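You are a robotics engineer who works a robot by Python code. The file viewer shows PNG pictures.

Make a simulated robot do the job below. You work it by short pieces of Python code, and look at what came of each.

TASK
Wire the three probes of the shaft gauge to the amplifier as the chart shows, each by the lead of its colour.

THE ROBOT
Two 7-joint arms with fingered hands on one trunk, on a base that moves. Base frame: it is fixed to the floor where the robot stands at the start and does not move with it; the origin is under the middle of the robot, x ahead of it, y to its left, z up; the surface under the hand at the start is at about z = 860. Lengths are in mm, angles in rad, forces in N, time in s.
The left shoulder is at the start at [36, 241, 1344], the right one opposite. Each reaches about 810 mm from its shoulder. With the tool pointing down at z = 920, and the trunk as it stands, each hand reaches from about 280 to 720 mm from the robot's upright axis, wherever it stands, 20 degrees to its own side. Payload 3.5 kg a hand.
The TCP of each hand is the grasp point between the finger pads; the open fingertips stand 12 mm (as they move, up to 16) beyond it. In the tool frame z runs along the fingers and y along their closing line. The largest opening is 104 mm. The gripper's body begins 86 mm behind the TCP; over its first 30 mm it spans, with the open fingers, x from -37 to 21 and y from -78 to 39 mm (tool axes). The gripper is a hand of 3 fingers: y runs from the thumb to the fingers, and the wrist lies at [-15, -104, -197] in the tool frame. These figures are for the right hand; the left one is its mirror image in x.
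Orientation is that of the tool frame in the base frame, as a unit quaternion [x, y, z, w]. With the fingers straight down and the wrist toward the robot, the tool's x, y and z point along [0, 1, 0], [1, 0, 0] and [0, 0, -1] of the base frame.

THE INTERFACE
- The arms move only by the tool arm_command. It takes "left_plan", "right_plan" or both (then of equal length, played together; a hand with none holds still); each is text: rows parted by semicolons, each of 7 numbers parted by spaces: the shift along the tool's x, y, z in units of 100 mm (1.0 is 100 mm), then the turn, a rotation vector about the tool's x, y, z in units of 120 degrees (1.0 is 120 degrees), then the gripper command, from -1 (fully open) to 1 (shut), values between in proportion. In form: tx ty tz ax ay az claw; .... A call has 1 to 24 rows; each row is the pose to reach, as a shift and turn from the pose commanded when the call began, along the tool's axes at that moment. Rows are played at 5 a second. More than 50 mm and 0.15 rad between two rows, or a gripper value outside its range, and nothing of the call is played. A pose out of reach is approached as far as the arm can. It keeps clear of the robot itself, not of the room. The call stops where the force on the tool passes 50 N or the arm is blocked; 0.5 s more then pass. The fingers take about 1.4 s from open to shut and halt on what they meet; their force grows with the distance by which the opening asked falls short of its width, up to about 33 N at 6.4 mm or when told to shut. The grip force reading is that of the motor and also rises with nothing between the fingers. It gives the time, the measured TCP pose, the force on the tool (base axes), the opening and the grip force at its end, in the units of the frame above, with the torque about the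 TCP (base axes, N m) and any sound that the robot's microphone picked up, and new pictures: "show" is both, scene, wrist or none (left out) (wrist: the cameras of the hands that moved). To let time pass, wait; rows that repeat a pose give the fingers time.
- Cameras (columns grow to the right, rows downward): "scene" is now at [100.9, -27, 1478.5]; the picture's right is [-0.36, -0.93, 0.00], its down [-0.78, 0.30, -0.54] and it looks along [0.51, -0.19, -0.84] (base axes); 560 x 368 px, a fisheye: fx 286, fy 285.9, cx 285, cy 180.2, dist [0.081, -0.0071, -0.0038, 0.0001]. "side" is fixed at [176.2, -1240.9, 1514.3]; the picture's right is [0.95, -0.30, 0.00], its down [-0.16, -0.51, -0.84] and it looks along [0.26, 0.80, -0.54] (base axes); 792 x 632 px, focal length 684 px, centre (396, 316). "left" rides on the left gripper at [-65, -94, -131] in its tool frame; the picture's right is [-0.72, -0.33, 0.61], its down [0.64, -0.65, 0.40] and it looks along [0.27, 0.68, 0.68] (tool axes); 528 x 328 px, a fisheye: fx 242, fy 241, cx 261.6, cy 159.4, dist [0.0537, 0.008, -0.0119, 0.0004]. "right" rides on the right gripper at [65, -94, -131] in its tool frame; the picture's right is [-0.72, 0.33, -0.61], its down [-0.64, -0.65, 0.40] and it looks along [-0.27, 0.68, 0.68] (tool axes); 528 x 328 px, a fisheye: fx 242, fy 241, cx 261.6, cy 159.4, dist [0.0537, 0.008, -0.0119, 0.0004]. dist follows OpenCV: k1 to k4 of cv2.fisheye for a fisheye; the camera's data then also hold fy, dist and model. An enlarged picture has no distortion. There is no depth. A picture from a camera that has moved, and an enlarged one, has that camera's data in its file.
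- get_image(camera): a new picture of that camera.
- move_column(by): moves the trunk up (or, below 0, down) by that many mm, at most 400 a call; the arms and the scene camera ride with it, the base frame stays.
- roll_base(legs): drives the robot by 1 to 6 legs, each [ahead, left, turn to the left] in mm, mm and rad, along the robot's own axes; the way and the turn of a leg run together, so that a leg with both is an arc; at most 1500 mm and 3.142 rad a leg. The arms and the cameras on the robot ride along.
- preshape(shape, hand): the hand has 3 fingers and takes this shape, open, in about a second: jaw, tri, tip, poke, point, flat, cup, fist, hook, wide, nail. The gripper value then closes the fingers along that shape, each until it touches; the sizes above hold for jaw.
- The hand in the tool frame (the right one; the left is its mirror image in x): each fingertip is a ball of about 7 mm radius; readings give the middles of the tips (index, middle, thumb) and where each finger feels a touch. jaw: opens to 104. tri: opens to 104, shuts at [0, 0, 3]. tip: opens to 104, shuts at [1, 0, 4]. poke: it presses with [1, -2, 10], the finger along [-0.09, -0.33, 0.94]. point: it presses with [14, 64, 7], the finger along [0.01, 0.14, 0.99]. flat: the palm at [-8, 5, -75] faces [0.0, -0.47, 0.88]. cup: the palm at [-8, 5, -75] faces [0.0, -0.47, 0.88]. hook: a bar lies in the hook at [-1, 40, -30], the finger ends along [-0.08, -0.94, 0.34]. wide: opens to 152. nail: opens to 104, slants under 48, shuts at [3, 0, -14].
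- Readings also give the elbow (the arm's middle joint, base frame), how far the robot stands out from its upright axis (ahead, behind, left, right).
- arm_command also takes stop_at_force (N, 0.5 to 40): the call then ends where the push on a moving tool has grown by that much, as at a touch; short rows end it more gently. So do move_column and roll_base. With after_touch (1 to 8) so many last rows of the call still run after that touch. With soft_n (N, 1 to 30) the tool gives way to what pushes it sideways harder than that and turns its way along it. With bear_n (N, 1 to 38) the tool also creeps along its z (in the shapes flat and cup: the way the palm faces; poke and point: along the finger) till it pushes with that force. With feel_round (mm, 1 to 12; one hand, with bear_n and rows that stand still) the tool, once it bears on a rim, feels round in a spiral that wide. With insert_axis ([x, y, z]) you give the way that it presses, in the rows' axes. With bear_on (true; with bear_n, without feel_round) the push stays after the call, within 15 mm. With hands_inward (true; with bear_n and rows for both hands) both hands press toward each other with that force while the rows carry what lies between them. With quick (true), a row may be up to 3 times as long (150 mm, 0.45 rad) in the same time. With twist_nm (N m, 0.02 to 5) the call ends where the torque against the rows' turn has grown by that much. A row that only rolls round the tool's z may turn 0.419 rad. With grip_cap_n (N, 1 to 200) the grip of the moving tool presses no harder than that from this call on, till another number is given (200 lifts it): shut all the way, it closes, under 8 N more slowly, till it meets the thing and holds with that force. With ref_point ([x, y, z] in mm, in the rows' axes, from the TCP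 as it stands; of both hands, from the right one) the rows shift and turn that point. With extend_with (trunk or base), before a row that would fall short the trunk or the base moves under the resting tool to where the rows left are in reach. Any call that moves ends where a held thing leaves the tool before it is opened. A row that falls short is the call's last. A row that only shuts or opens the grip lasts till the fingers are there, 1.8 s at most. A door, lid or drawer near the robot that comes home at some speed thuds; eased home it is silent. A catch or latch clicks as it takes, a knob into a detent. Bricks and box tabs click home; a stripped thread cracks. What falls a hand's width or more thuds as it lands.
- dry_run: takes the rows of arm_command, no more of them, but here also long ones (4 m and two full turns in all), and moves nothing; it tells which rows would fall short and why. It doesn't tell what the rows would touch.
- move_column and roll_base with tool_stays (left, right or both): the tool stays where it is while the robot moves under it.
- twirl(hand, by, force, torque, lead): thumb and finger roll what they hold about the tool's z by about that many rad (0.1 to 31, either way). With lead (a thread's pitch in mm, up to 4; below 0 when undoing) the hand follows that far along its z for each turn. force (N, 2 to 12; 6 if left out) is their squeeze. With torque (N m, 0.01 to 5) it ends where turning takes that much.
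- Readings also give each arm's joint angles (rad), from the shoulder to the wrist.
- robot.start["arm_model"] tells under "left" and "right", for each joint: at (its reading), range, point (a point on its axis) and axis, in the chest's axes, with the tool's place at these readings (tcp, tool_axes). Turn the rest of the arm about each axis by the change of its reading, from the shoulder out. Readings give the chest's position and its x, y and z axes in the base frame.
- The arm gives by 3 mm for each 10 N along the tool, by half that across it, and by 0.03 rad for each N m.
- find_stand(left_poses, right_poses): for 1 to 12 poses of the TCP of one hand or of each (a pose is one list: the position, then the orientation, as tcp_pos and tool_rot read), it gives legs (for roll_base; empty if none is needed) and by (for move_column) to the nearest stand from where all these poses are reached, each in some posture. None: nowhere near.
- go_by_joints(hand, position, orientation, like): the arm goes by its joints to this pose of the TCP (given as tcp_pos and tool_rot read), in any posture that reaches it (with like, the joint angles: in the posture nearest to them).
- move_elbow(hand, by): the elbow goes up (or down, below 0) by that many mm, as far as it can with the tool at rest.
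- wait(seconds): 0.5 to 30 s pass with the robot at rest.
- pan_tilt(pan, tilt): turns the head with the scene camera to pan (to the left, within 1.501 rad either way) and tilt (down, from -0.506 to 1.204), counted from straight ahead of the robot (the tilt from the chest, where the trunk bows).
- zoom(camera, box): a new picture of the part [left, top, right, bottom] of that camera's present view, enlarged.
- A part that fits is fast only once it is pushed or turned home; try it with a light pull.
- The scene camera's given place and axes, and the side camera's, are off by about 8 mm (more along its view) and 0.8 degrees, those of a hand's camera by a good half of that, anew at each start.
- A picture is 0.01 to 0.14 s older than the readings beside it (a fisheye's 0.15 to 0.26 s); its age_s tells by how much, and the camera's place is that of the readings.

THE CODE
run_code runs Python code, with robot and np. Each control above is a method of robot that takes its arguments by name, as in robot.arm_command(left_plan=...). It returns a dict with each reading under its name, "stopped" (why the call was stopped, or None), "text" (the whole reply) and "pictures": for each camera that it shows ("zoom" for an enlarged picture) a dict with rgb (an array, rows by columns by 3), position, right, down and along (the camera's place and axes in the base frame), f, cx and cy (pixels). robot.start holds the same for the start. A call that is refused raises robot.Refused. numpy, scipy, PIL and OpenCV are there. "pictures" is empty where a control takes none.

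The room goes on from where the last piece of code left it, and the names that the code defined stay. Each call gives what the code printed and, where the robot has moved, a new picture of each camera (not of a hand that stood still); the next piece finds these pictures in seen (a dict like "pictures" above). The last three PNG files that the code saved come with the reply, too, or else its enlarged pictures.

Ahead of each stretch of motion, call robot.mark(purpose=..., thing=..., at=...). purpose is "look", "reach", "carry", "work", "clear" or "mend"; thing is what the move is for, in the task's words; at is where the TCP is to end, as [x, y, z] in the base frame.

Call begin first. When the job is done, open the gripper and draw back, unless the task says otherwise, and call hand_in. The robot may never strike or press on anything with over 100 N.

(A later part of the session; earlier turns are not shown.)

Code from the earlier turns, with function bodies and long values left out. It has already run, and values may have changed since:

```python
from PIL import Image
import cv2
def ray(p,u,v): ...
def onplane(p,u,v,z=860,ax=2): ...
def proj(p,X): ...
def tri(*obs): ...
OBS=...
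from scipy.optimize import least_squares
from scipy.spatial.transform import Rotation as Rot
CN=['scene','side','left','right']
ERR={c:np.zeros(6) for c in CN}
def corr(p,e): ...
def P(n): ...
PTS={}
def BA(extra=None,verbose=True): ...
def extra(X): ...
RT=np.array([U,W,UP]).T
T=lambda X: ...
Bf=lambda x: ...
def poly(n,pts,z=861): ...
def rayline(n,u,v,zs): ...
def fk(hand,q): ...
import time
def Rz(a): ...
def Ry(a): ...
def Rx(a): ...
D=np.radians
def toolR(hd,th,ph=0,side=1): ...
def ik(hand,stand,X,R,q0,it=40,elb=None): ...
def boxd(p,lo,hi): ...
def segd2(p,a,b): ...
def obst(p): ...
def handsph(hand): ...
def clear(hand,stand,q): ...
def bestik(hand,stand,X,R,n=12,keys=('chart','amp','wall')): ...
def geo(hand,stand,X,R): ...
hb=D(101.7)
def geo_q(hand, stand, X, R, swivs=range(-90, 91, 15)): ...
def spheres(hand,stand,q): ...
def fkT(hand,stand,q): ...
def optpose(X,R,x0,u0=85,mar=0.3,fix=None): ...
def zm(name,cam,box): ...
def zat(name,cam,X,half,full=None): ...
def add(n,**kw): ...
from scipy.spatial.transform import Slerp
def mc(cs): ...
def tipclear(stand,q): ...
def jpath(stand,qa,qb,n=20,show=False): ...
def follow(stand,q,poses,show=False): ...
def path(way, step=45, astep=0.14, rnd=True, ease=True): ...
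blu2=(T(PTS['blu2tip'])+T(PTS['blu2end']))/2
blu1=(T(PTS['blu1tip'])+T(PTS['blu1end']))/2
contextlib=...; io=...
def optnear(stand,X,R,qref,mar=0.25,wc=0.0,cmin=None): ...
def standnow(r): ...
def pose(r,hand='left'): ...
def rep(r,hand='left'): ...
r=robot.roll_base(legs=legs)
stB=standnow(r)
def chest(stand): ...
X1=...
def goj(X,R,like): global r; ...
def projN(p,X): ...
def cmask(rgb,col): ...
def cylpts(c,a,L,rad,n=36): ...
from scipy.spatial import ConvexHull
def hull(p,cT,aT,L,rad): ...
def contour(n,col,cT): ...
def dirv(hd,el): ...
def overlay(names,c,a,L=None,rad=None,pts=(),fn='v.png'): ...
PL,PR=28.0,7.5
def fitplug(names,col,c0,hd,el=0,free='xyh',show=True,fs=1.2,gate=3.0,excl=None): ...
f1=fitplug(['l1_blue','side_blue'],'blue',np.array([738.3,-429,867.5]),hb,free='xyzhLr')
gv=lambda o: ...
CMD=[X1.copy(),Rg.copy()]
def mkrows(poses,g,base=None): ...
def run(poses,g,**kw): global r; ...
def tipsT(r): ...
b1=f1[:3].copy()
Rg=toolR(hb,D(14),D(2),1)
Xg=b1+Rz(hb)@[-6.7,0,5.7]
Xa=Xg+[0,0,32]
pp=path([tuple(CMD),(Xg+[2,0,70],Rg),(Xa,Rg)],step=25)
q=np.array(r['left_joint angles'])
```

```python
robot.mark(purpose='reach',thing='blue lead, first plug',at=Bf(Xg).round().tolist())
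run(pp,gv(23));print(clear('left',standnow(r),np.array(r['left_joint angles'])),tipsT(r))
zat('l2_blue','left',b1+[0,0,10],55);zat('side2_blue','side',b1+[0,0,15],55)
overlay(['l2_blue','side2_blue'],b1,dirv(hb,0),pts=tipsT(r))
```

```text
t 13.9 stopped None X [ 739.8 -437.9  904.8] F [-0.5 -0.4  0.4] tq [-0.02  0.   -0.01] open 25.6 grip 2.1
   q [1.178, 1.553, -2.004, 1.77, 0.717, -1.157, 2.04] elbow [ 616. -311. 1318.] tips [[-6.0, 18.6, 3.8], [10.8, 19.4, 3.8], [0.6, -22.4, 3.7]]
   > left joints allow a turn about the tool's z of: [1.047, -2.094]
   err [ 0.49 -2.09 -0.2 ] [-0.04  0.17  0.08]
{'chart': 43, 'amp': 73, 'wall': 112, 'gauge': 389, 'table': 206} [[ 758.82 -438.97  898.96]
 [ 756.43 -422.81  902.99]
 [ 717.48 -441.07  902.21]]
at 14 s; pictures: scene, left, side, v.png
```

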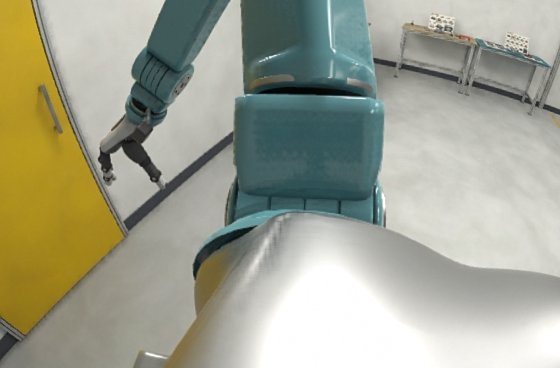

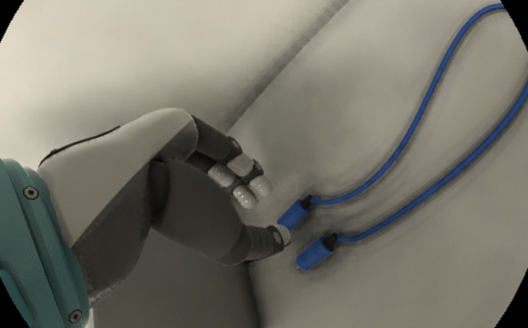

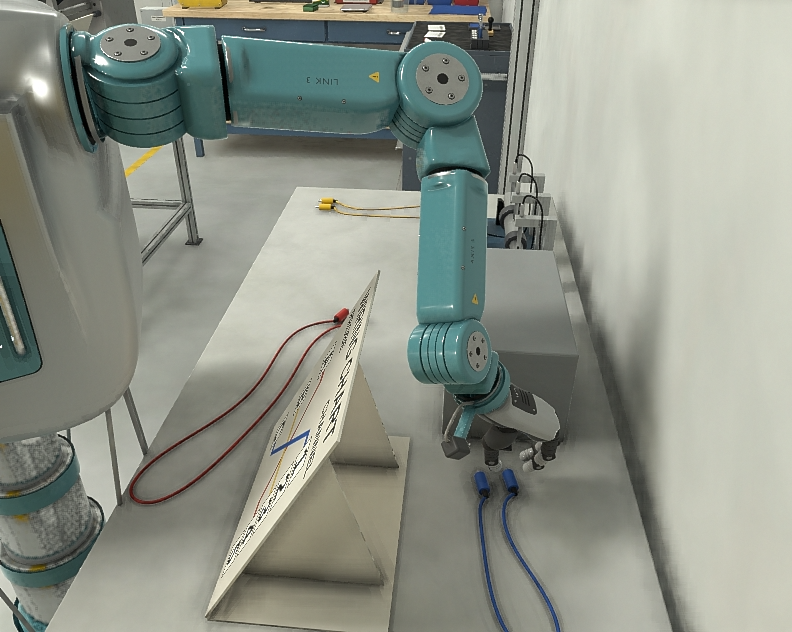

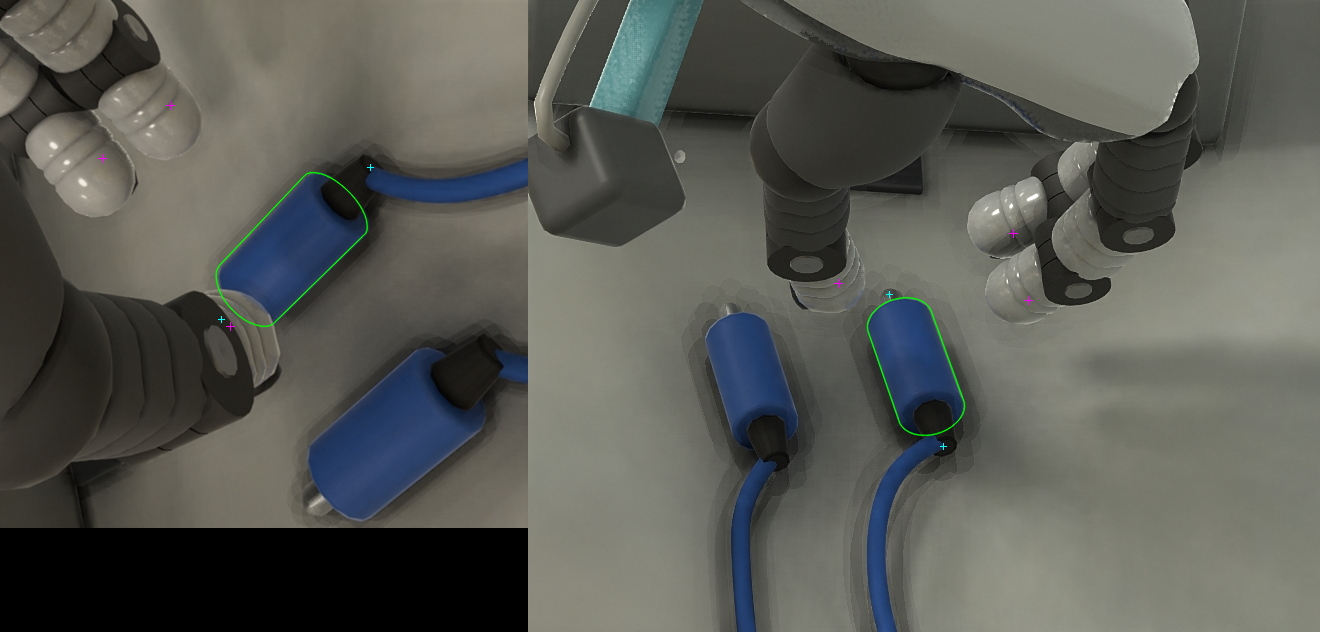

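```python
g=robot.get_image(camera='left');print([k for k in g if k!='pictures'])
if 'left_tcp_pos' not in g: r=robot.wait(seconds=0.5)
else: r=g
rep(r);print(tipsT(r))
zat('l2_blue','left',b1+[0,0,15],55);zat('side2_blue','side',b1+[0,0,15],55)
f=fitplug(['l2_blue'],'blue',b1,hb,free='xyh',show=False,excl={'l2_blue':lambda u,v:v<285})
f=fitplug(['l2_blue'],'blue',np.array([701.7,-436.8,867.3]),hb,free='xyh',show=False)
f=fitplug(['l1_blue'],'blue',np.array([701.7,-436.8,867.3]),hb,free='xyh',show=False)
overlay(['l2_blue','side2_blue'],b1,dirv(hb,0),pts=tipsT(r))
```

```text
['stopped', 'text', 'taken']
t 14.4 stopped None X [ 739.5 -438.   904.8] F [ 0.2 -0.8  0.3] tq [-0.    0.01  0.03] open 21.2 grip 0.0
   q [1.176, 1.553, -2.002, 1.77, 0.717, -1.157, 2.042] elbow [ 616. -311. 1318.] tips [[-5.7, 18.1, 4.3], [11.0, 18.6, 3.8], [0.6, -19.7, 2.9]]
   > left_mean force: [0.07, -0.17, -0.22]
[[ 757.96 -438.78  898.56]
 [ 755.33 -422.9   903.07]
 [ 719.91 -440.82  902.88]]
fit [737.23, -429.17, 867.3] hd,el [103.   0.] L,r [28.0, 7.5] med 0.64 198
fit [700.71, -437.17, 867.3] hd,el [101.5   0. ] L,r [28.0, 7.5] med 0.64 382
fit [702.02, -437.27, 867.3] hd,el [101.8   0. ] L,r [28.0, 7.5] med 0.42 267
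at 14 s; pictures: scene, left, side, v.png
```

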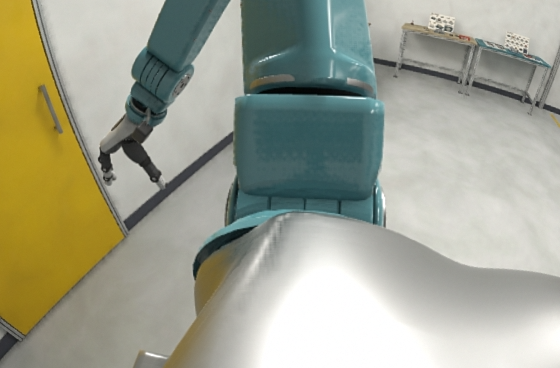

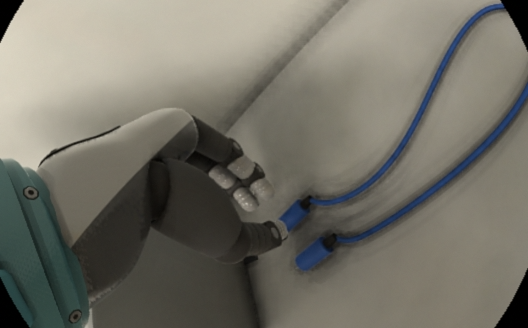

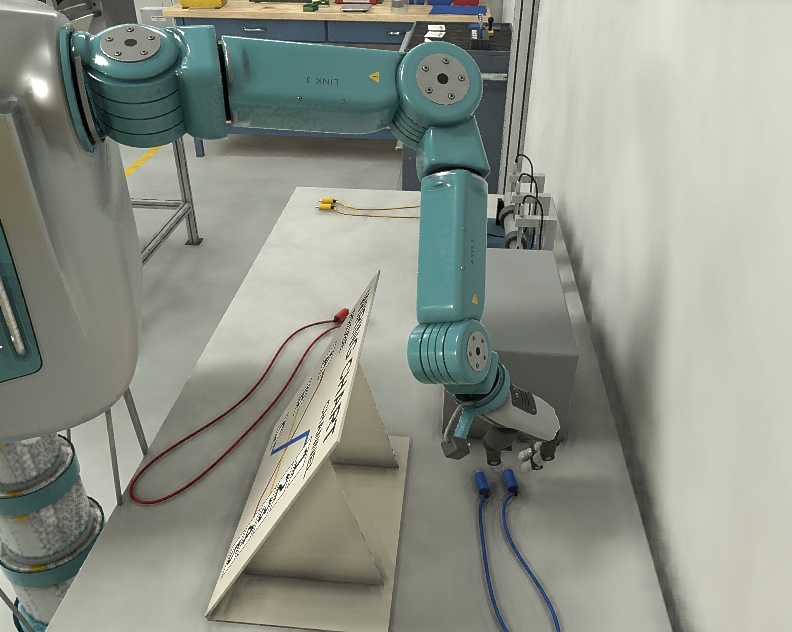

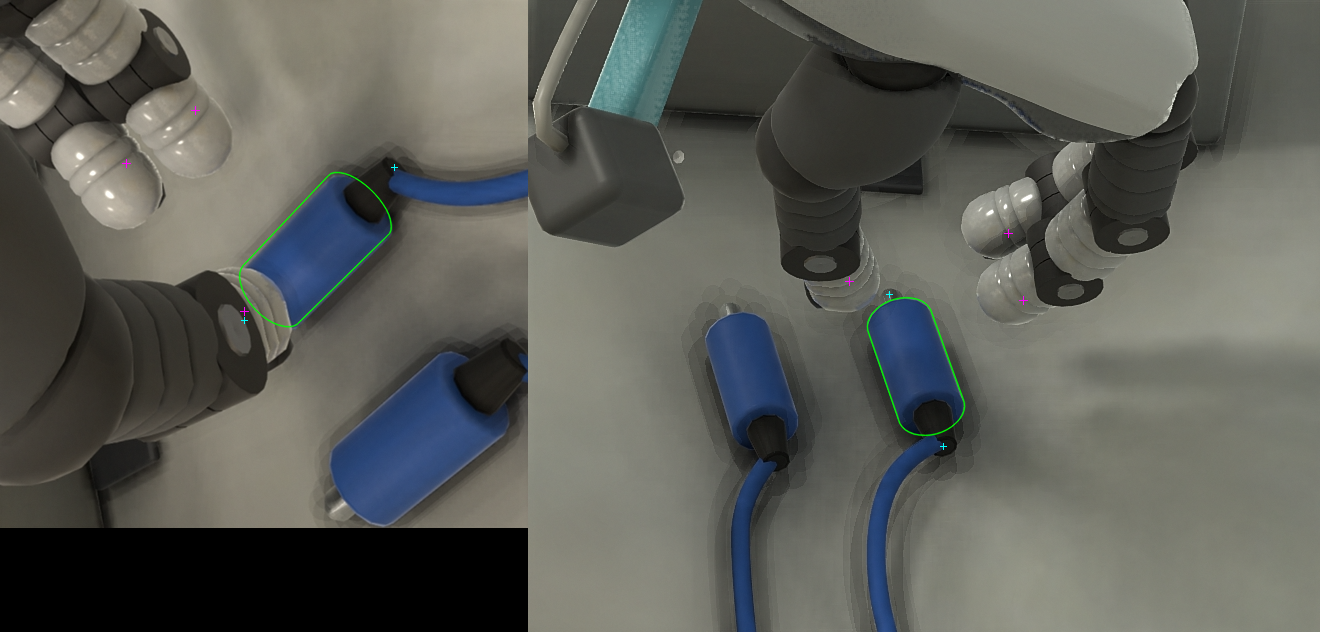

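```python
r2=dict(r);tp=tipsT(r)
zat('l2_tips','left',(tp[0]+tp[1])/2+[0,0,-2],24);zat('side2_tips','side',tp.mean(0),40)
ims=[]
for n in('l2_tips','side2_tips'):
    p=P(n);im=p['rgb'].copy()
    for X in tp:
        uv=proj(p,Bf(X));d=(Bf(X)-p['position'])@p['along'];print(n,uv,7*p['f']/d)
        cv2.circle(im,tuple(int(a) for a in uv),int(7*p['f']/d),(255,0,255),1)
    ims.append(np.pad(im,((0,632-im.shape[0]),(0,0),(0,0))))
Image.fromarray(np.hstack(ims)).save('v.png')
```

```text
l2_tips [317.15 210.65] 73.80069266483883
l2_tips [187.71 310.49] 72.07122241976155
l2_tips [408.15 585.97] 85.24778697842909
side2_tips [485.26 357.25] 44.299256168160234
side2_tips [463.92 264.45] 43.72623733215681
side2_tips [245.59 331.05] 44.36734712551407
at 14 s; pictures: v.png
```

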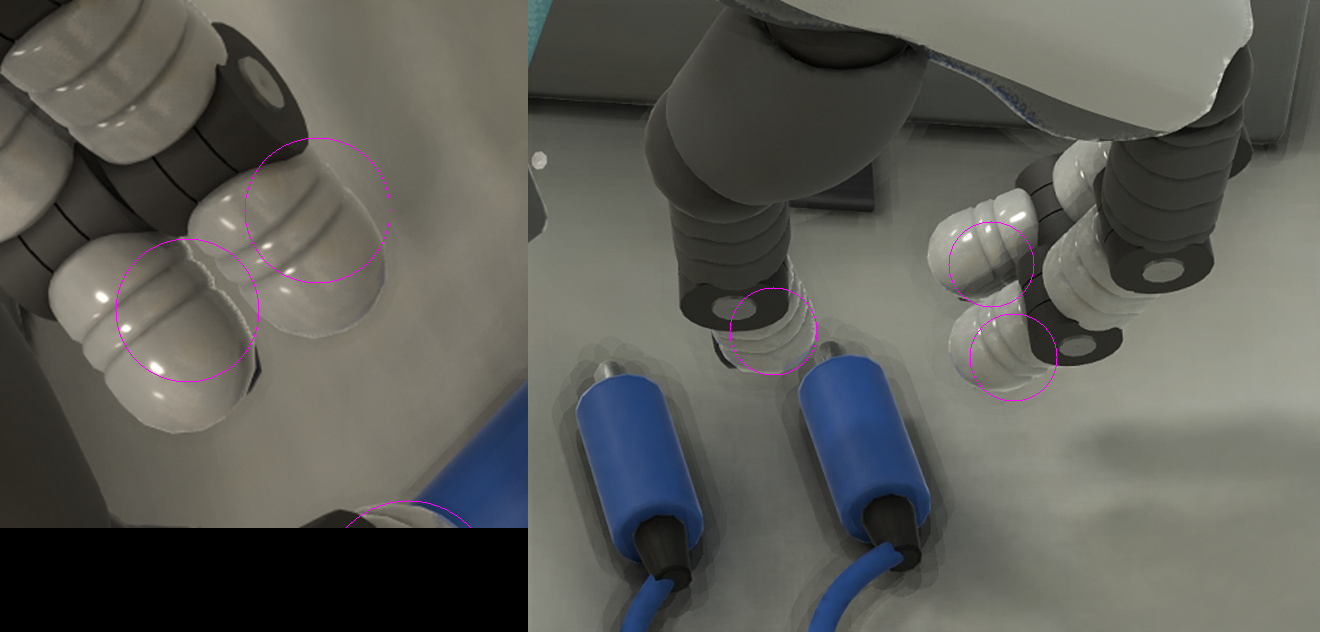

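```python
add('l2_tips',tipI=(315,268,3),tipM=(180,362,3));add('side2_tips',tipI=(463,346,6),tipM=(442,256,6))
add('l2_blue',blu2tip=(329,515,3),blu2end=(520,358,4),blu1end=(395,170,4))
X2,R2=pose(r2);tipread=np.array(r2['left_fingertips'])
extra0=extra
def extra(X):
    out=extra0(X)
    dI=R2.T@(T(X['tipI'])-X2)-tipread[0];dM=R2.T@(T(X['tipM'])-X2)-tipread[1];m=(dI+dM)/2
    out+=list((dI-dM)/0.5)+[m[0]/0.4,(m[1]+2)/1.2,(m[2]-0.5)/1.5]
    return out
np.set_printoptions(precision=1,suppress=True)
BA(extra,False);print({c:(ERR[c][:3].round(1).tolist(),np.degrees(ERR[c][3:]).round(2).tolist()) for c in CN})
for k in('tipI','tipM','blu1tip','blu1end','blu2tip','blu2end','tabR','tabL','s1','s4','A','C','ampBFR','chartTL','red1end','yel1end'): print(k,T(PTS[k]),[np.round(proj(P(o[0]),PTS[k])-o[1:3],1).tolist() for o in OBS[k]])
print(R2.T@(T(PTS['tipI'])-X2)-tipread[0],R2.T@(T(PTS['tipM'])-X2)-tipread[1])
f=fitplug(['l2_blue','l1_blue','side2_blue'],'blue',np.array([701.7,-436.8,867.3]),hb,free='xyzh',show=False)
zz=f[2]
f=fitplug(['l2_blue'],'blue',np.r_[b1[:2],zz],hb,free='xyh',show=True,excl={'l2_blue':lambda u,v:v<285})
```

```text
{'scene': ([8.4, 3.1, 14.6], [0.82, 0.33, 0.0]), 'side': ([2.2, 0.7, 1.8], [0.25, 0.17, -0.08]), 'left': ([1.4, -3.9, 1.6], [-0.27, 0.07, 0.15]), 'right': ([1.0, -2.4, 9.3], [0.05, 0.14, -0.37])}
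tipI [ 754.9 -438.8  897.6] [[-0.7, -2.5], [-5.2, 1.1]]
tipM [ 752.7 -423.   902.3] [[1.1, 0.2], [-2.8, -1.9]]
blu1tip [ 734.9 -407.5  865.2] [[0.3, 0.4], [1.2, -0.2], [0.7, 3.0]]
blu1end [ 744.5 -453.9  865.7] [[0.1, -0.1], [-0.3, -0.6], [1.5, -1.5], [-1.3, 0.2]]
blu2tip [ 698.  -415.4  865.4] [[-0.0, 0.2], [-0.5, -0.4], [0.1, 1.0], [0.4, -3.0]]
blu2end [ 707.5 -462.1  865.8] [[0.1, -0.5], [-1.3, 0.7], [-0.5, -0.7], [-3.7, -1.5]]
tabR [ 733.7 -356.1  862.4] [[0.9, 2.2], [1.1, 0.1], [1.4, -0.8]]
tabL [733.8 -32.7 863.3] [[0.5, 0.1], [0.2, -1.4], [0.3, 0.5], [0.1, -0.4], [-0.3, 1.8]]
s1 [649.6 -82.7 902.1] [[0.1, -0.1], [0.3, 0.2], [-0.7, -0.4], [0.6, 0.9]]
s4 [ 649.  -251.1  902.1] [[-0.2, 0.2], [0.3, 0.1], [-0.0, 0.3]]
A [648.  305.1 904. ] [[0.1, -0.1], [-0.5, 0.4], [0.1, 0.3]]
C [647.9  85.3 904. ] [[0.4, 0.3], [-0.0, -0.0], [0.1, -0.5]]
ampBFR [ 649.6 -342.8  860. ] [[-1.1, 0.0], [0.5, -0.1], [-1.0, 1.0], [-0.6, -2.4]]
chartTL [ 563.3 -354.5 1123.2] [[1.5, -0.8], [-0.0, 0.0], [-0.5, 0.2]]
red1end [488.5 -91.9 865.9] [[-0.1, 1.1], [0.7, -0.2], [-0.2, 0.1], [0.3, -0.0]]
yel1end [371.1 463.3 865.8] [[0.2, -0.0], [-0.2, -0.2], [-0.2, -0.1]]
[ 0.3 -2.9  1.2] [ 0.2 -2.6  0.9]
fit [703.42, -436.49, 862.89] hd,el [102.   0.] L,r [28.0, 7.5] med 1.1 918
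fit [740.68, -428.73, 862.89] hd,el [102.1   0. ] L,r [28.0, 7.5] med 0.3 197
at 14 s; pictures: v.png
```

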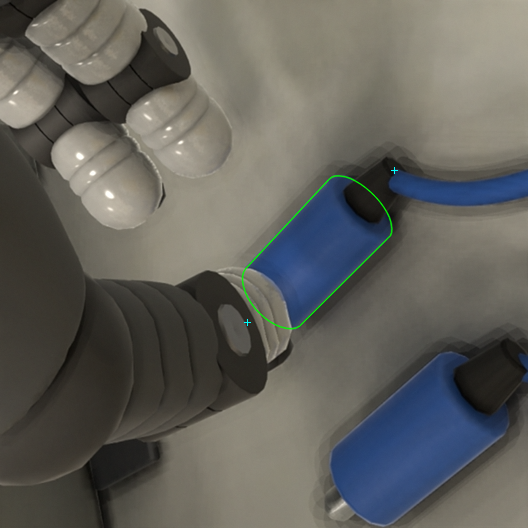

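```python
np.set_printoptions(precision=2,suppress=True)
err=pose(r)[0]-CMD[0]
tg=np.array([743.2,-436.8,0])-err*[1,1,0]
pp=[(np.r_[(CMD[0][:2]+tg[:2])/2,898],Rg)]+[(np.r_[tg[:2],z],Rg) for z in(892,886,881,877,875,874,873,872,871,870,869,868)]
robot.mark(purpose='reach',thing='blue lead, first plug',at=Bf([743,-437,872]).round().tolist())
run(pp,gv(23),stop_at_force=2.5);print(tipsT(r))
zat('l3_blue','left',b1+[0,0,5],45);zat('side3_blue','side',b1+[0,0,5],45)
overlay(['l3_blue','side3_blue'],np.array([739.5,-430,865]),dirv(hb,0),pts=tipsT(r))
```

```text
t 16.9 stopped stopped in row 9 (left hand): the force on the tool changed by as much as was asked; the commanded pose now lies on the row's line, as far along as the tool got X [ 742.9 -434.8  875.2] F [-0.9 -0.3  1.4] tq [ 0.01 -0.04  0.01] open 22.9 grip 0.0
   q [1.11, 1.471, -2.032, 1.665, 0.707, -1.07, 2.105] elbow [ 621. -330. 1304.] tips [[-5.7, 18.1, 4.3], [11.0, 18.6, 3.8], [0.6, -19.7, 2.9]]
   > left_touch: [[-9.8, 18.8, 11.7], -, -]
   > left joints allow a turn about the tool's z of: [1.047, -1.745]
   > stopped in row 9 (left hand): the force on the tool changed by as much as was asked; the commanded pose now lies on the row's line, as far along as the tool got
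   err [-0.05 -0.17  7.2 ] [-0.04  0.16  0.17]
[[ 761.36 -435.48  868.97]
 [ 758.71 -419.61  873.47]
 [ 723.31 -437.58  873.28]]
at 17 s; pictures: scene, left, side, v.png
```

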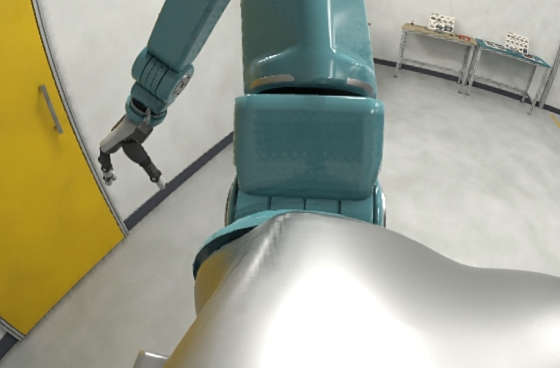

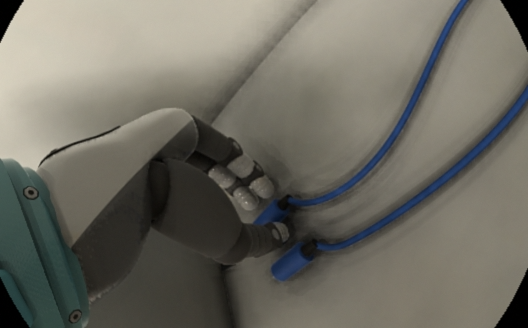

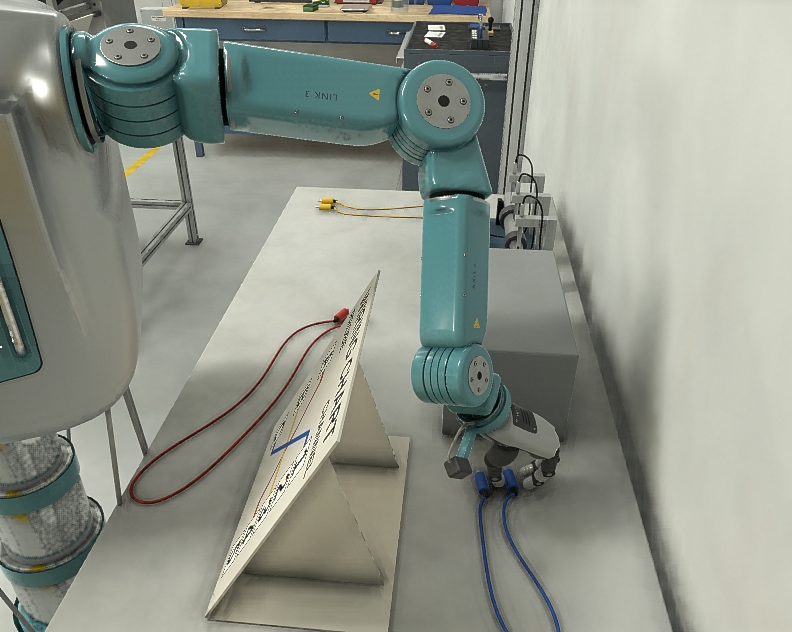

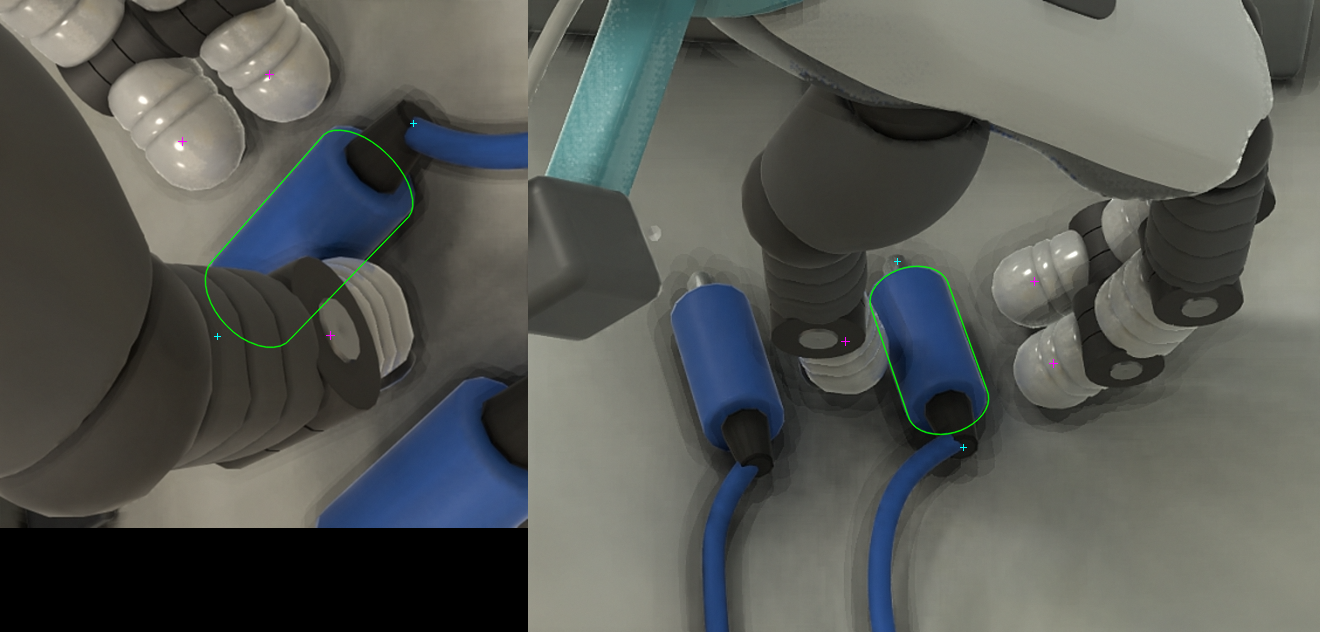

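```python
extra1=extra
def extra(X):
    return extra1(X)+[(X['blu1end'][2]-867.9)/0.4]
BA(extra,False);print({c:(ERR[c][:3].round(1).tolist(),np.degrees(ERR[c][3:]).round(2).tolist()) for c in CN})
for k in('s1','s4','A','C','red1end','yel1end'): print(k,T(PTS[k]))
print(R2.T@(T(PTS['tipI'])-X2)-tipread[0],R2.T@(T(PTS['tipM'])-X2)-tipread[1])
ex={'l3_blue':lambda u,v:v<225}
fa=fitplug(['l3_blue'],'blue',np.array([738,-430,867.9]),hb,free='xyh',show=False,excl=ex)
fb=fitplug(['side3_blue'],'blue',np.array([738,-430,867.9]),hb,free='xyh',show=False)
fc=fitplug(['l3_blue'],'blue',fa[:3],hb,free='xyzh',show=False,excl=ex)
def rel(tp,f):
    Rp=Rz(f[3]);return (tp-f[:3])@Rp+[14,0,0]
print(rel(tipsT(r),fa));print(rel(tipsT(r),fb))
```

```text
{'scene': ([7.7, 2.3, 13.2], [0.85, 0.4, 0.03]), 'side': ([2.3, -0.5, 0.4], [0.26, 0.18, -0.05]), 'left': ([0.5, -4.4, 0.3], [-0.21, 0.06, 0.14]), 'right': ([2.0, -3.0, 7.9], [0.04, 0.18, -0.35])}
s1 [649.77 -82.94 903.95]
s4 [ 649.07 -251.34  903.91]
A [648.31 304.78 905.92]
C [648.12  85.04 905.87]
red1end [488.65 -92.02 867.84]
yel1end [371.52 462.99 867.72]
[ 0.4  -2.69 -0.04] [ 0.34 -2.37 -0.29]
fit [738.83, -432.18, 867.9] hd,el [101.9   0. ] L,r [28.0, 7.5] med 0.42 185
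fit [739.02, -431.77, 867.9] hd,el [102.2   0. ] L,r [28.0, 7.5] med 0.56 322
fit [742.22, -427.54, 862.25] hd,el [101.6   0. ] L,r [28.0, 7.5] med 0.29 189
[[  6.13 -21.36   1.07]
 [ 22.22 -22.03   5.57]
 [ 11.91  16.3    5.38]]
[[  5.66 -21.05   1.07]
 [ 21.74 -21.8    5.57]
 [ 11.64  16.58   5.38]]
at 17 s; pictures: none, as the robot has not moved
```

```python
X,R=pose(r);tI=tipsT(r)[0]
Rg=toolR(hb,D(13.5),D(-3),1)
tI2=tI+Rz(hb)@[-3.0,1.2,0.0]
Xg=tI2-Rg@np.array(r['left_fingertips'][0])
print(Xg,rel(np.array(r['left_fingertips'])@Rg.T+Xg,fa))
print(follow(stB,np.array(r['left_joint angles']),[(Xg,Rg)]))
mid=((X+Xg)/2+[0,0,0.7],Slerp([0,1],Rot.from_matrix([R,Rg]))(0.5).as_matrix())
run([mid,(Xg,Rg),(Xg,Rg),(Xg,Rg),(Xg,Rg)],[gv(23),gv(23),1,1,1]);print(rel(tipsT(r),fa))
zat('l4_blue','left',b1+[0,0,5],45);zat('side4_blue','side',b1+[0,0,5],45)
overlay(['l4_blue','side4_blue'],fa[:3],dirv(hb,0),pts=tipsT(r))
```

```text
[ 741.89 -437.94  873.53] [[  3.14 -20.15   1.07]
 [ 19.26 -20.47   5.47]
 [  9.05  17.73   1.92]]
(array([ 1.09,  1.42, -2.05,  1.68,  0.61, -1.15,  2.24]), {'chart': 26, 'amp': 72, 'wall': 112, 'gauge': 399, 'table': 163}, np.float64(0.52))
t 19.1 stopped None X [ 741.8 -438.4  873.8] F [-0.5  0.1  3.5] tq [0.03 0.05 0.02] open 6.1 grip 32.6
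   q [1.084, 1.436, -2.04, 1.698, 0.599, -1.154, 2.232] elbow [ 621. -338. 1296.] tips [[-7.3, 9.5, 4.2], [11.3, 10.1, 2.6], [0.9, -12.0, 2.9]]
   > left_mean force: [0.43, 0.26, 2.74]
   > left_touch: [[-7.0, 5.7, 4.5], [11.2, 6.4, 5.9], [-0.1, -8.1, 4.2]]
   > left joints allow a turn about the tool's z of: [1.222, -1.92]
   err [-0.13 -0.46  0.27] [ 0.1   0.04 -0.29]
[[  1.12 -11.32   0.6 ]
 [ 18.82 -11.75   6.56]
 [  8.96  10.25   2.67]]
at 19 s; pictures: scene, left, side, v.png
```

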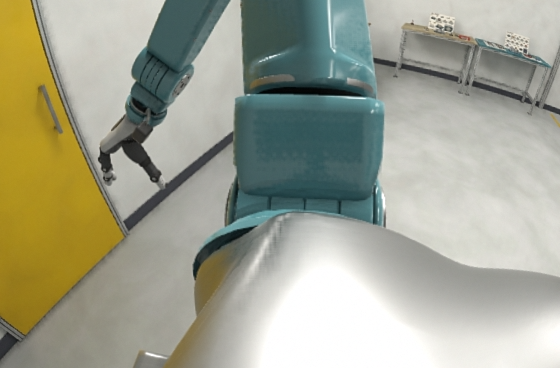

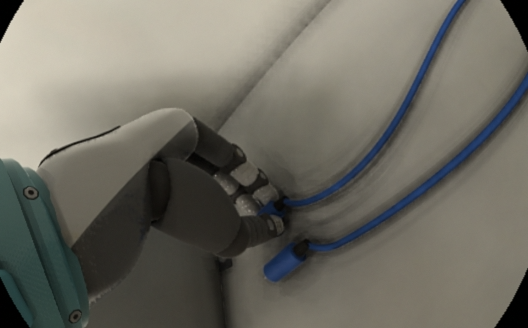

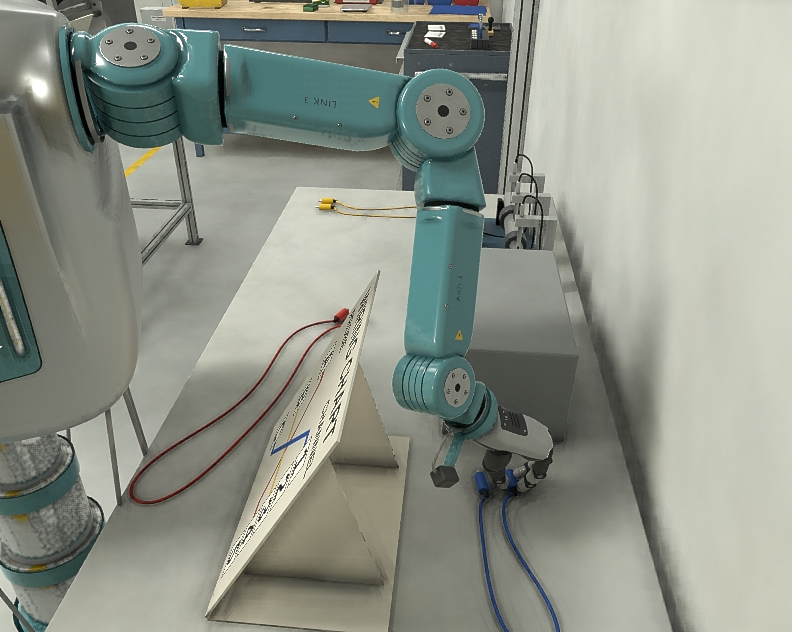

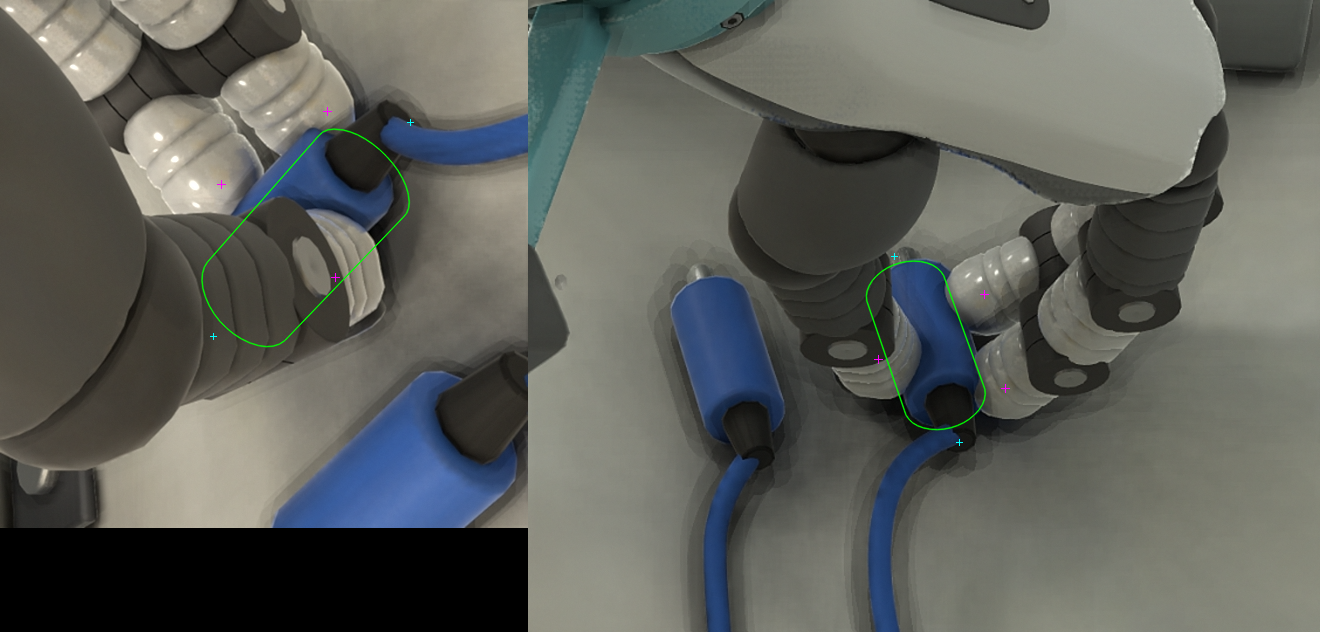

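```python
SK={k:T(PTS[k]) for k in('A','B','C','s1','s3','s4')}
def pc_(n): a,b=T(PTS[n+'tip']),T(PTS[n+'end']);d=a-b;return (a+b)/2+0.5*d/np.linalg.norm(d),np.arctan2(d[1],d[0])
PICK={n:pc_(n) for n in('red1','red2','yel1','yel2')};PICK['blu2']=(np.array([548,-200,868.]),D(-60))
PICK['yel1']=(PICK['yel1'][0],PICK['yel1'][1]%(2*np.pi));PICK['yel2']=(PICK['yel2'][0],PICK['yel2'][1]%(2*np.pi))
print({k:(v[0].round(1).tolist(),round(np.degrees(v[1]),1)) for k,v in PICK.items()})
def pickpose(n): c,h=PICK[n];return c+Rz(h)@[-5.5,0,5.5],toolR(h,D(13.5),D(-3),1)
def inspose(k,back=0,ph=0): return SK[k]+[-19.5-back,0,5.5],toolR(0,D(13.5),D(ph),1)
def up(p,dz,du=0): return (p[0]+[du,0,dz],p[1])
def yawway(a,b,ha,hb_,z,ph0=-3,ph1=0,n=3):
    out=[]
    for t in np.linspace(0,1,n+2)[1:-1]:
        X=a[0]*(1-t)+b[0]*t;X[2]=z;out.append((X,toolR(ha+(hb_-ha)*t,D(13.5),D(ph0+(ph1-ph0)*t),1)))
    return out
def tour(stand,q,ph,verbose=False):
    seq=[('blu2','s1'),('red1','s4'),('red2','A'),('yel2','B'),('yel1','s3')];cur=inspose('C',0,ph['C']);res=[];last='C'
    q,ok=optnear(stand,*cur,q,mar=0.2)
    for n,k in seq:
        pk=pickpose(n);a=inspose(last,45,ph[last]);b=inspose(k,45,ph[k]);h=PICK[n][1]
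        w1=[cur,up(a,25)]+yawway(a,pk,0,h,950,ph[last],-3)+[up(pk,45),pk]
        w2=[pk,up(pk,55)]+yawway(pk,b,h,0,950,-3,ph[k])+[b,inspose(k,0,ph[k])]
        for w_,nm in((w1,n),(w2,k)):
            with contextlib.redirect_stdout(io.StringIO()) as f: q,c,m=follow(stand,q,path(w_,step=70,astep=0.25,ease=False))
            res.append((nm,f.getvalue().count('False'),m,c['chart']))
            if verbose: print(nm,q,fkT('left',stand,q)[2][3].round(),c,m)
        cur=inspose(k,0,ph[k]);last=k
    return res
t0=time.time()
ph0=dict(A=10,B=0,C=0,s1=0,s3=0,s4=0)
for s_ in((70,-100,D(-45),0),(70,-20,D(-45),0),(70,-60,D(-30),-30),(70,-100,D(-15),-50),(70,0,D(-30),-30)):
    res=tour(s_,np.array([0.9,0.6,-0.9,1.3,0.5,-0.9,0.3]),ph0)
    print(np.round([s_[1],np.degrees(s_[2]),s_[3]]),[(a,b,float(c),d) for a,b,c,d in res],round(time.time()-t0))
```

```text
{'red1': ([498.4, -69.9, 867.1], np.float64(66.2)), 'red2': ([462.0, -53.6, 867.4], np.float64(66.0)), 'yel1': ([347.6, 461.3, 868.1], np.float64(184.1)), 'yel2': ([348.8, 422.2, 868.2], np.float64(183.5)), 'blu2': ([548.0, -200.0, 868.0], np.float64(-60.0))}
[-100.  -45.    0.] [('blu2', 2, 0.03, 154), ('s1', 4, 0.03, 145), ('red1', 4, 0.03, 239), ('s4', 7, 0.03, 110), ('red2', 6, 0.03, 104), ('A', 2, 0.03, 293), ('yel2', 5, 0.03, 481), ('B', 5, 0.03, 481), ('yel1', 5, 0.03, 481), ('s3', 15, 0.03, 166)] 4
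[-20. -45.   0.] [('blu2', 3, 0.03, 173), ('s1', 6, 0.03, 163), ('red1', 6, 0.03, 240), ('s4', 7, 0.03, 136), ('red2', 6, 0.03, 128), ('A', 2, 0.03, 311), ('yel2', 6, 0.03, 542), ('B', 6, 0.03, 523), ('yel1', 7, 0.03, 522), ('s3', 15, 0.03, 152)] 8
[-60. -30. -30.] [('blu2', 0, 0.6, 148), ('s1', 0, 0.58, 142), ('red1', 0, 0.28, 228), ('s4', 0, 0.33, 105), ('red2', 0, 0.24, 99), ('A', 0, 0.05, 273), ('yel2', 0, 0.04, 560), ('B', 0, 0.07, 523), ('yel1', 0, 0.03, 522), ('s3', 5, 0.03, 162)] 9
[-100.  -15.  -50.] [('blu2', 0, 0.46, 149), ('s1', 0, 0.49, 142), ('red1', 0, 0.38, 228), ('s4', 0, 0.4, 105), ('red2', 0, 0.29, 99), ('A', 0, 0.15, 273), ('yel2', 7, 0.03, 572), ('B', 8, 0.03, 523), ('yel1', 7, 0.03, 522), ('s3', 15, 0.03, 222)] 12
[  0. -30. -30.] [('blu2', 0, 0.57, 149), ('s1', 0, 0.69, 142), ('red1', 0, 0.34, 228), ('s4', 0, 0.29, 105), ('red2', 0, 0.25, 99), ('A', 0, 0.1, 273), ('yel2', 8, 0.03, 585), ('B', 8, 0.03, 523), ('yel1', 8, 0.03, 522), ('s3', 15, 0.03, 225)] 14
at 19 s; pictures: none, as the robot has not moved
```

```python
tour((70,-60,D(-30),-30),np.array([0.9,0.6,-0.9,1.3,0.5,-0.9,0.3]),ph0,True)
s_=(70,-40,D(-35),-30)
for nm,po in(('yel',pickpose('yel2')),('C',inspose('C')),('red',pickpose('red2'))):
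    o=geo_q('left',s_,*po);print(nm)
    for m,c,q,E in sorted(o,key=lambda a:-a[0])[:7]: print('   ',round(m,2),q,E.round())
```

```text
blu2 [ 0.8   0.35 -0.81  0.99  1.48 -1.38 -1.89] [ 448.   96. 1118.] {'chart': 148, 'amp': 9, 'wall': 226, 'gauge': 54, 'table': 163} 0.6
s1 [ 0.49  0.75 -0.6   1.59  1.09 -0.95 -0.76] [ 423.  239. 1117.] {'chart': 142, 'amp': 2, 'wall': 229, 'gauge': 79, 'table': 201} 0.58
red1 [ 0.06  0.41 -0.66  2.04 -0.33 -1.47  0.77] [ 295.  208. 1031.] {'chart': 228, 'amp': 50, 'wall': 299, 'gauge': 113, 'table': 116} 0.28
s4 [ 0.81  0.32 -0.81  1.18  0.88 -0.94 -0.63] [ 447.   88. 1118.] {'chart': 105, 'amp': 2, 'wall': 251, 'gauge': 170, 'table': 118} 0.33
red2 [ 0.04  0.52 -0.81  2.14 -0.35 -1.54  0.93] [ 304.  236. 1043.] {'chart': 99, 'amp': 53, 'wall': 302, 'gauge': 184, 'table': 128} 0.24
A [ 0.57  1.61 -1.29  1.36 -0.6   0.67  1.12] [ 385.  386. 1304.] {'chart': 273, 'amp': 133, 'wall': 251, 'gauge': 3, 'table': 142} 0.05
yel2 [ 1.44  1.86 -2.53  2.04  0.75 -1.33  2.69] [ 304.  423. 1304.] {'chart': 560, 'amp': 316, 'wall': 300, 'gauge': 52, 'table': 163} 0.04
B [ 0.82  1.53 -1.48  1.51 -0.58  0.56  1.22] [ 397.  376. 1287.] {'chart': 523, 'amp': 202, 'wall': 251, 'gauge': 3, 'table': 207} 0.07
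yel1 [ 1.5   1.97 -2.54  1.94  0.73 -1.28  2.53] [ 272.  430. 1303.] {'chart': 522, 'amp': 218, 'wall': 300, 'gauge': 53, 'table': 163} 0.03
s3 [ 1.03  0.64 -1.34  1.37  1.16 -0.67 -0.41] [ 489.  157. 1177.] {'chart': 162, 'amp': 2, 'wall': 250, 'gauge': 110, 'table': 205} 0.03
yel
    0.34 [ 0.79 -0.06  2.12  2.09 -0.82 -0.89 -0.01] [ 399.   31. 1082.]
    0.28 [-0.46 -0.07  1.03  2.08 -0.34 -1.73  1.14] [ 129.  218. 1043.]
    0.27 [-0.48 -0.06  1.02  2.09 -0.33 -1.73  1.15] [ 128.  222. 1045.]
    0.21 [-0.9   0.31  0.69  2.08  0.11 -1.8   1.76] [ 124.  351. 1131.]
    0.17 [-0.03 -0.23  1.41  2.08 -0.62 -1.5   0.7 ] [ 199.  114. 1015.]
    0.17 [ 0.31 -0.23  1.71  2.08 -0.74 -1.27  0.42] [ 274.   59. 1025.]
    0.15 [1.17 0.26 2.42 2.08 2.53 0.53 2.52] [ 495.   73. 1171.]
C
    0.78 [-0.17  0.86  0.17  1.73  1.32 -1.06 -1.14] [ 358.  335. 1119.]
    0.78 [ 1.03  1.46 -1.66  1.73 -1.12  0.33  1.89] [ 448.  352. 1279.]
    0.78 [ 1.05  1.46 -1.68  1.73 -1.12  0.33  1.89] [ 448.  352. 1279.]
    0.69 [-0.08  0.62  0.34  1.73  1.14 -1.31 -1.24] [ 338.  289. 1073.]
    0.66 [-0.07  0.59  0.37  1.73  1.12 -1.35 -1.25] [ 336.  282. 1068.]
    0.57 [-0.03  0.5   0.43  1.73  1.05 -1.43 -1.3 ] [ 332.  261. 1055.]
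    0.43 [ 0.05  0.36  0.54  1.73  0.93 -1.57 -1.39] [ 328.  222. 1038.]
red
    0.36 [ 0.17  0.62 -0.97  2.15 -0.29 -1.64  1.14] [ 365.  238. 1060.]
    0.36 [-0.17  0.3  -0.54  2.15 -0.5  -1.46  0.71] [ 249.  220. 1024.]
    0.36 [ 0.02  0.52 -0.79  2.15 -0.37 -1.59  0.98] [ 324.  238. 1043.]
    0.36 [ 0.17  0.62 -0.97  2.15 -0.29 -1.64  1.14] [ 365.  238. 1060.]
    0.36 [-0.3   0.01 -0.32  2.15 -0.6  -1.28  0.42] [ 172.  177. 1022.]
    0.32 [ 0.36  0.7  -1.2   2.15 -0.19 -1.69  1.32] [ 408.  231. 1083.]
    0.31 [ 0.45  0.73 -1.31  2.15 -0.14 -1.7   1.4 ] [ 425.  225. 1094.]
at 19 s; pictures: none, as the robot has not moved
```

```python
def tR(hd,th=13.5,ph=0): return toolR(D(hd),D(th),D(ph),1)
stM=(70,-90,D(-30),0)
q=np.array(r['left_joint angles']);stB=standnow(r)
H1=(np.array([600,-255,1075.]),tR(80,13.5,3))
liftway=[tuple(CMD),(CMD[0]+[6,0,50],tR(101.7,13.5,0)),(np.array([745,-425,1050.]),tR(98,13.5,3)),H1]
pl=path(liftway,step=35);q,c,m=follow(stB,q,pl,True);print(c,m,len(pl))
def ride(q,sa,sb,po,n=8):
    for t in np.linspace(0,1,n+1)[1:]:
        s=tuple(np.array(sa)*(1-t)+np.array(sb)*t);q,ok=ik('left',s,po[0],po[1],q);c=clear('left',s,q)
    print('ride',ok,q,fkT('left',s,q)[2][3].round(),c);return q
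q=ride(q,stB,(stM[0],stM[1],stB[2],0),H1);q=ride(q,(stM[0],stM[1],stB[2],0),stM,H1)
drag=[H1,(np.array([450,-90,1110.]),tR(65)),(np.array([400,40,1110.]),tR(45)),(np.array([410,150,1090.]),tR(25)),(np.array([520,150,1000.]),tR(5)),inspose('C',45)]
pd_=path(drag);q2,c,m=follow(stM,q,pd_,True);print(c,m,len(pd_))
def tract(p0,poses,L=470):
    p=np.array(p0,float);out=[]
    Xs=np.array([a[0] for a in poses])
    for a,b in zip(Xs[:-1],Xs[1:]):
        for t in np.linspace(0,1,10):
            X=a+t*(b-a);reach=np.sqrt(max(L**2-(X[2]-868)**2,1))-15;d=X[:2]-p;n=np.linalg.norm(d)
            if n>reach: p=X[:2]-d/n*reach
        out.append(p.round().tolist())
    return out
print(tract([707,-462],pl+pd_))
```

```text
True [ 744. -438.  889.] [ 1.11  1.48 -2.02  1.74  0.63 -1.17  2.18] 31 72 [ 623. -327. 1307.]
True [ 747. -437.  921.] [ 1.18  1.58 -1.98  1.81  0.68 -1.2   2.05] 43 71 [ 618. -304. 1323.]
True [ 747. -435.  954.] [ 1.23  1.68 -1.92  1.88  0.71 -1.25  1.94] 52 69 [ 610. -280. 1336.]
True [ 746. -432.  985.] [ 1.27  1.77 -1.86  1.96  0.74 -1.3   1.83] 66 67 [ 600. -258. 1346.]
True [ 745. -427. 1017.] [ 1.3   1.85 -1.79  2.02  0.79 -1.35  1.72] 85 72 [ 590. -239. 1354.]
True [ 733. -411. 1041.] [ 1.32  1.96 -1.74  2.11  0.82 -1.38  1.65] 78 74 [ 573. -214. 1364.]
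True [ 714. -389. 1054.] [ 1.3   2.08 -1.73  2.23  0.78 -1.34  1.59] 60 72 [ 548. -186. 1376.]
True [ 693. -364. 1059.] [ 1.28  2.21 -1.76  2.33  0.74 -1.28  1.56] 43 70 [ 521. -163. 1389.]
True [ 673. -340. 1062.] [ 1.26  2.33 -1.8   2.41  0.68 -1.2   1.52] 33 69 [ 491. -143. 1402.]
True [ 652. -316. 1066.] [ 1.23  2.47 -1.84  2.48  0.62 -1.1   1.47] 32 72 [ 456. -128. 1417.]
False [ 631. -291. 1070.] [ 0.95  2.54 -1.84  2.48  0.51 -0.82  1.62] 40 73 [ 448. -150. 1481.]
False [ 610. -267. 1073.] [ 0.55  2.53 -1.9   2.48 -0.02 -0.57  2.21] 55 76 [ 470. -213. 1542.]
False [ 600. -255. 1075.] [ 0.45  2.53 -1.97  2.48 -0.31 -0.56  2.47] 68 78 [ 476. -230. 1552.]
{'chart': 31, 'amp': 67, 'wall': 106, 'gauge': 287, 'table': 181} 0.03 13
ride True [ 0.75  1.34 -0.88  2.23  0.8  -1.91  1.7 ] [ 604.   -9. 1288.] {'chart': 70, 'amp': 83, 'wall': 236, 'gauge': 211, 'table': 373}
ride True [ 1.26  0.28 -1.29  1.46  0.57 -1.8   1.26] [ 492.    9. 1249.] {'chart': 70, 'amp': 83, 'wall': 253, 'gauge': 253, 'table': 334}
True [ 586. -239. 1078.] [ 1.24  0.34 -1.29  1.6   0.58 -1.84  1.28] 85 90 [ 497.   27. 1246.]
True [ 557. -208. 1085.] [ 1.21  0.44 -1.28  1.84  0.59 -1.92  1.32] 109 109 [ 501.   59. 1240.]
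True [ 528. -176. 1092.] [ 1.2   0.53 -1.3   2.06  0.62 -1.98  1.38] 140 132 [ 505.   87. 1242.]
True [ 500. -145. 1098.] [ 1.29  0.63 -1.42  2.26  0.71 -1.97  1.51] 177 157 [ 513.  113. 1267.]
True [ 472. -112. 1104.] [ 1.36  0.72 -1.51  2.45  0.76 -1.98  1.6 ] 214 182 [ 515.  135. 1285.]
False [ 448.  -77. 1109.] [ 1.41  0.74 -1.54  2.48  0.86 -1.98  1.59] 233 190 [ 517.  141. 1297.]
False [ 430.  -38. 1110.] [ 1.3   0.82 -1.38  2.48  0.94 -1.98  1.39] 250 187 [ 509.  168. 1280.]
False [ 414.    3. 1110.] [ 0.85  0.95 -0.82  2.48  0.99 -1.96  0.95] 282 176 [ 469.  228. 1227.]
False [ 404.   44. 1108.] [ 0.4   1.86 -0.66  2.48  1.38 -0.75  0.46] 364 185 [ 365.  358. 1418.]
False [ 404.   87. 1101.] [ 0.53  2.22 -1.28  2.48  2.71 -0.11 -1.36] 438 237 [ 291.  358. 1490.]
False [ 410.  127. 1093.] [ 0.79  2.31 -1.59  2.48  2.73 -0.19 -1.7 ] 475 271 [ 235.  374. 1477.]
False [ 433.  148. 1071.] [ 0.74  2.26 -1.59  2.48  2.7  -0.09 -1.8 ] 476 264 [ 252.  373. 1475.]
True [ 466.  150. 1044.] [ 0.6   2.13 -1.47  2.42  2.66 -0.   -1.81] 463 237 [ 296.  371. 1461.]
True [ 499.  149. 1016.] [ 0.56  1.98 -1.4   2.24  2.64 -0.12 -1.84] 460 209 [ 327.  372. 1429.]
True [528. 139. 987.] [ 0.46  1.83 -1.27  2.08  2.58 -0.18 -1.83] 450 181 [ 359.  366. 1395.]
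True [551. 118. 957.] [ 0.22  1.69 -1.01  1.96  2.38 -0.2  -1.65] 433 151 [ 383.  357. 1358.]
True [573.  96. 926.] [ 0.08  1.5  -0.77  1.82  2.02 -0.32 -1.38] 417 122 [ 389.  350. 1304.]
True [584.  85. 911.] [ 0.13  1.4  -0.76  1.74  1.91 -0.39 -1.34] 410 107 [ 390.  343. 1276.]
{'chart': 85, 'amp': 90, 'wall': 268, 'gauge': 48, 'table': 207} 0.03 18
[[707.0, -462.0], [707.0, -462.0], [707.0, -462.0], [707.0, -462.0], [707.0, -462.0], [707.0, -462.0], [707.0, -462.0], [707.0, -462.0], [707.0, -462.0], [707.0, -462.0], [707.0, -462.0], [707.0, -462.0], [707.0, -462.0], [707.0, -462.0], [707.0, -462.0], [707.0, -462.0], [690.0, -437.0], [665.0, -399.0], [641.0, -363.0], [619.0, -327.0], [598.0, -293.0], [582.0, -263.0], [570.0, -237.0], [570.0, -237.0], [570.0, -237.0], [570.0, -237.0], [570.0, -237.0], [570.0, -237.0], [570.0, -237.0], [570.0, -237.0]]
at 19 s; pictures: none, as the robot has not moved
```

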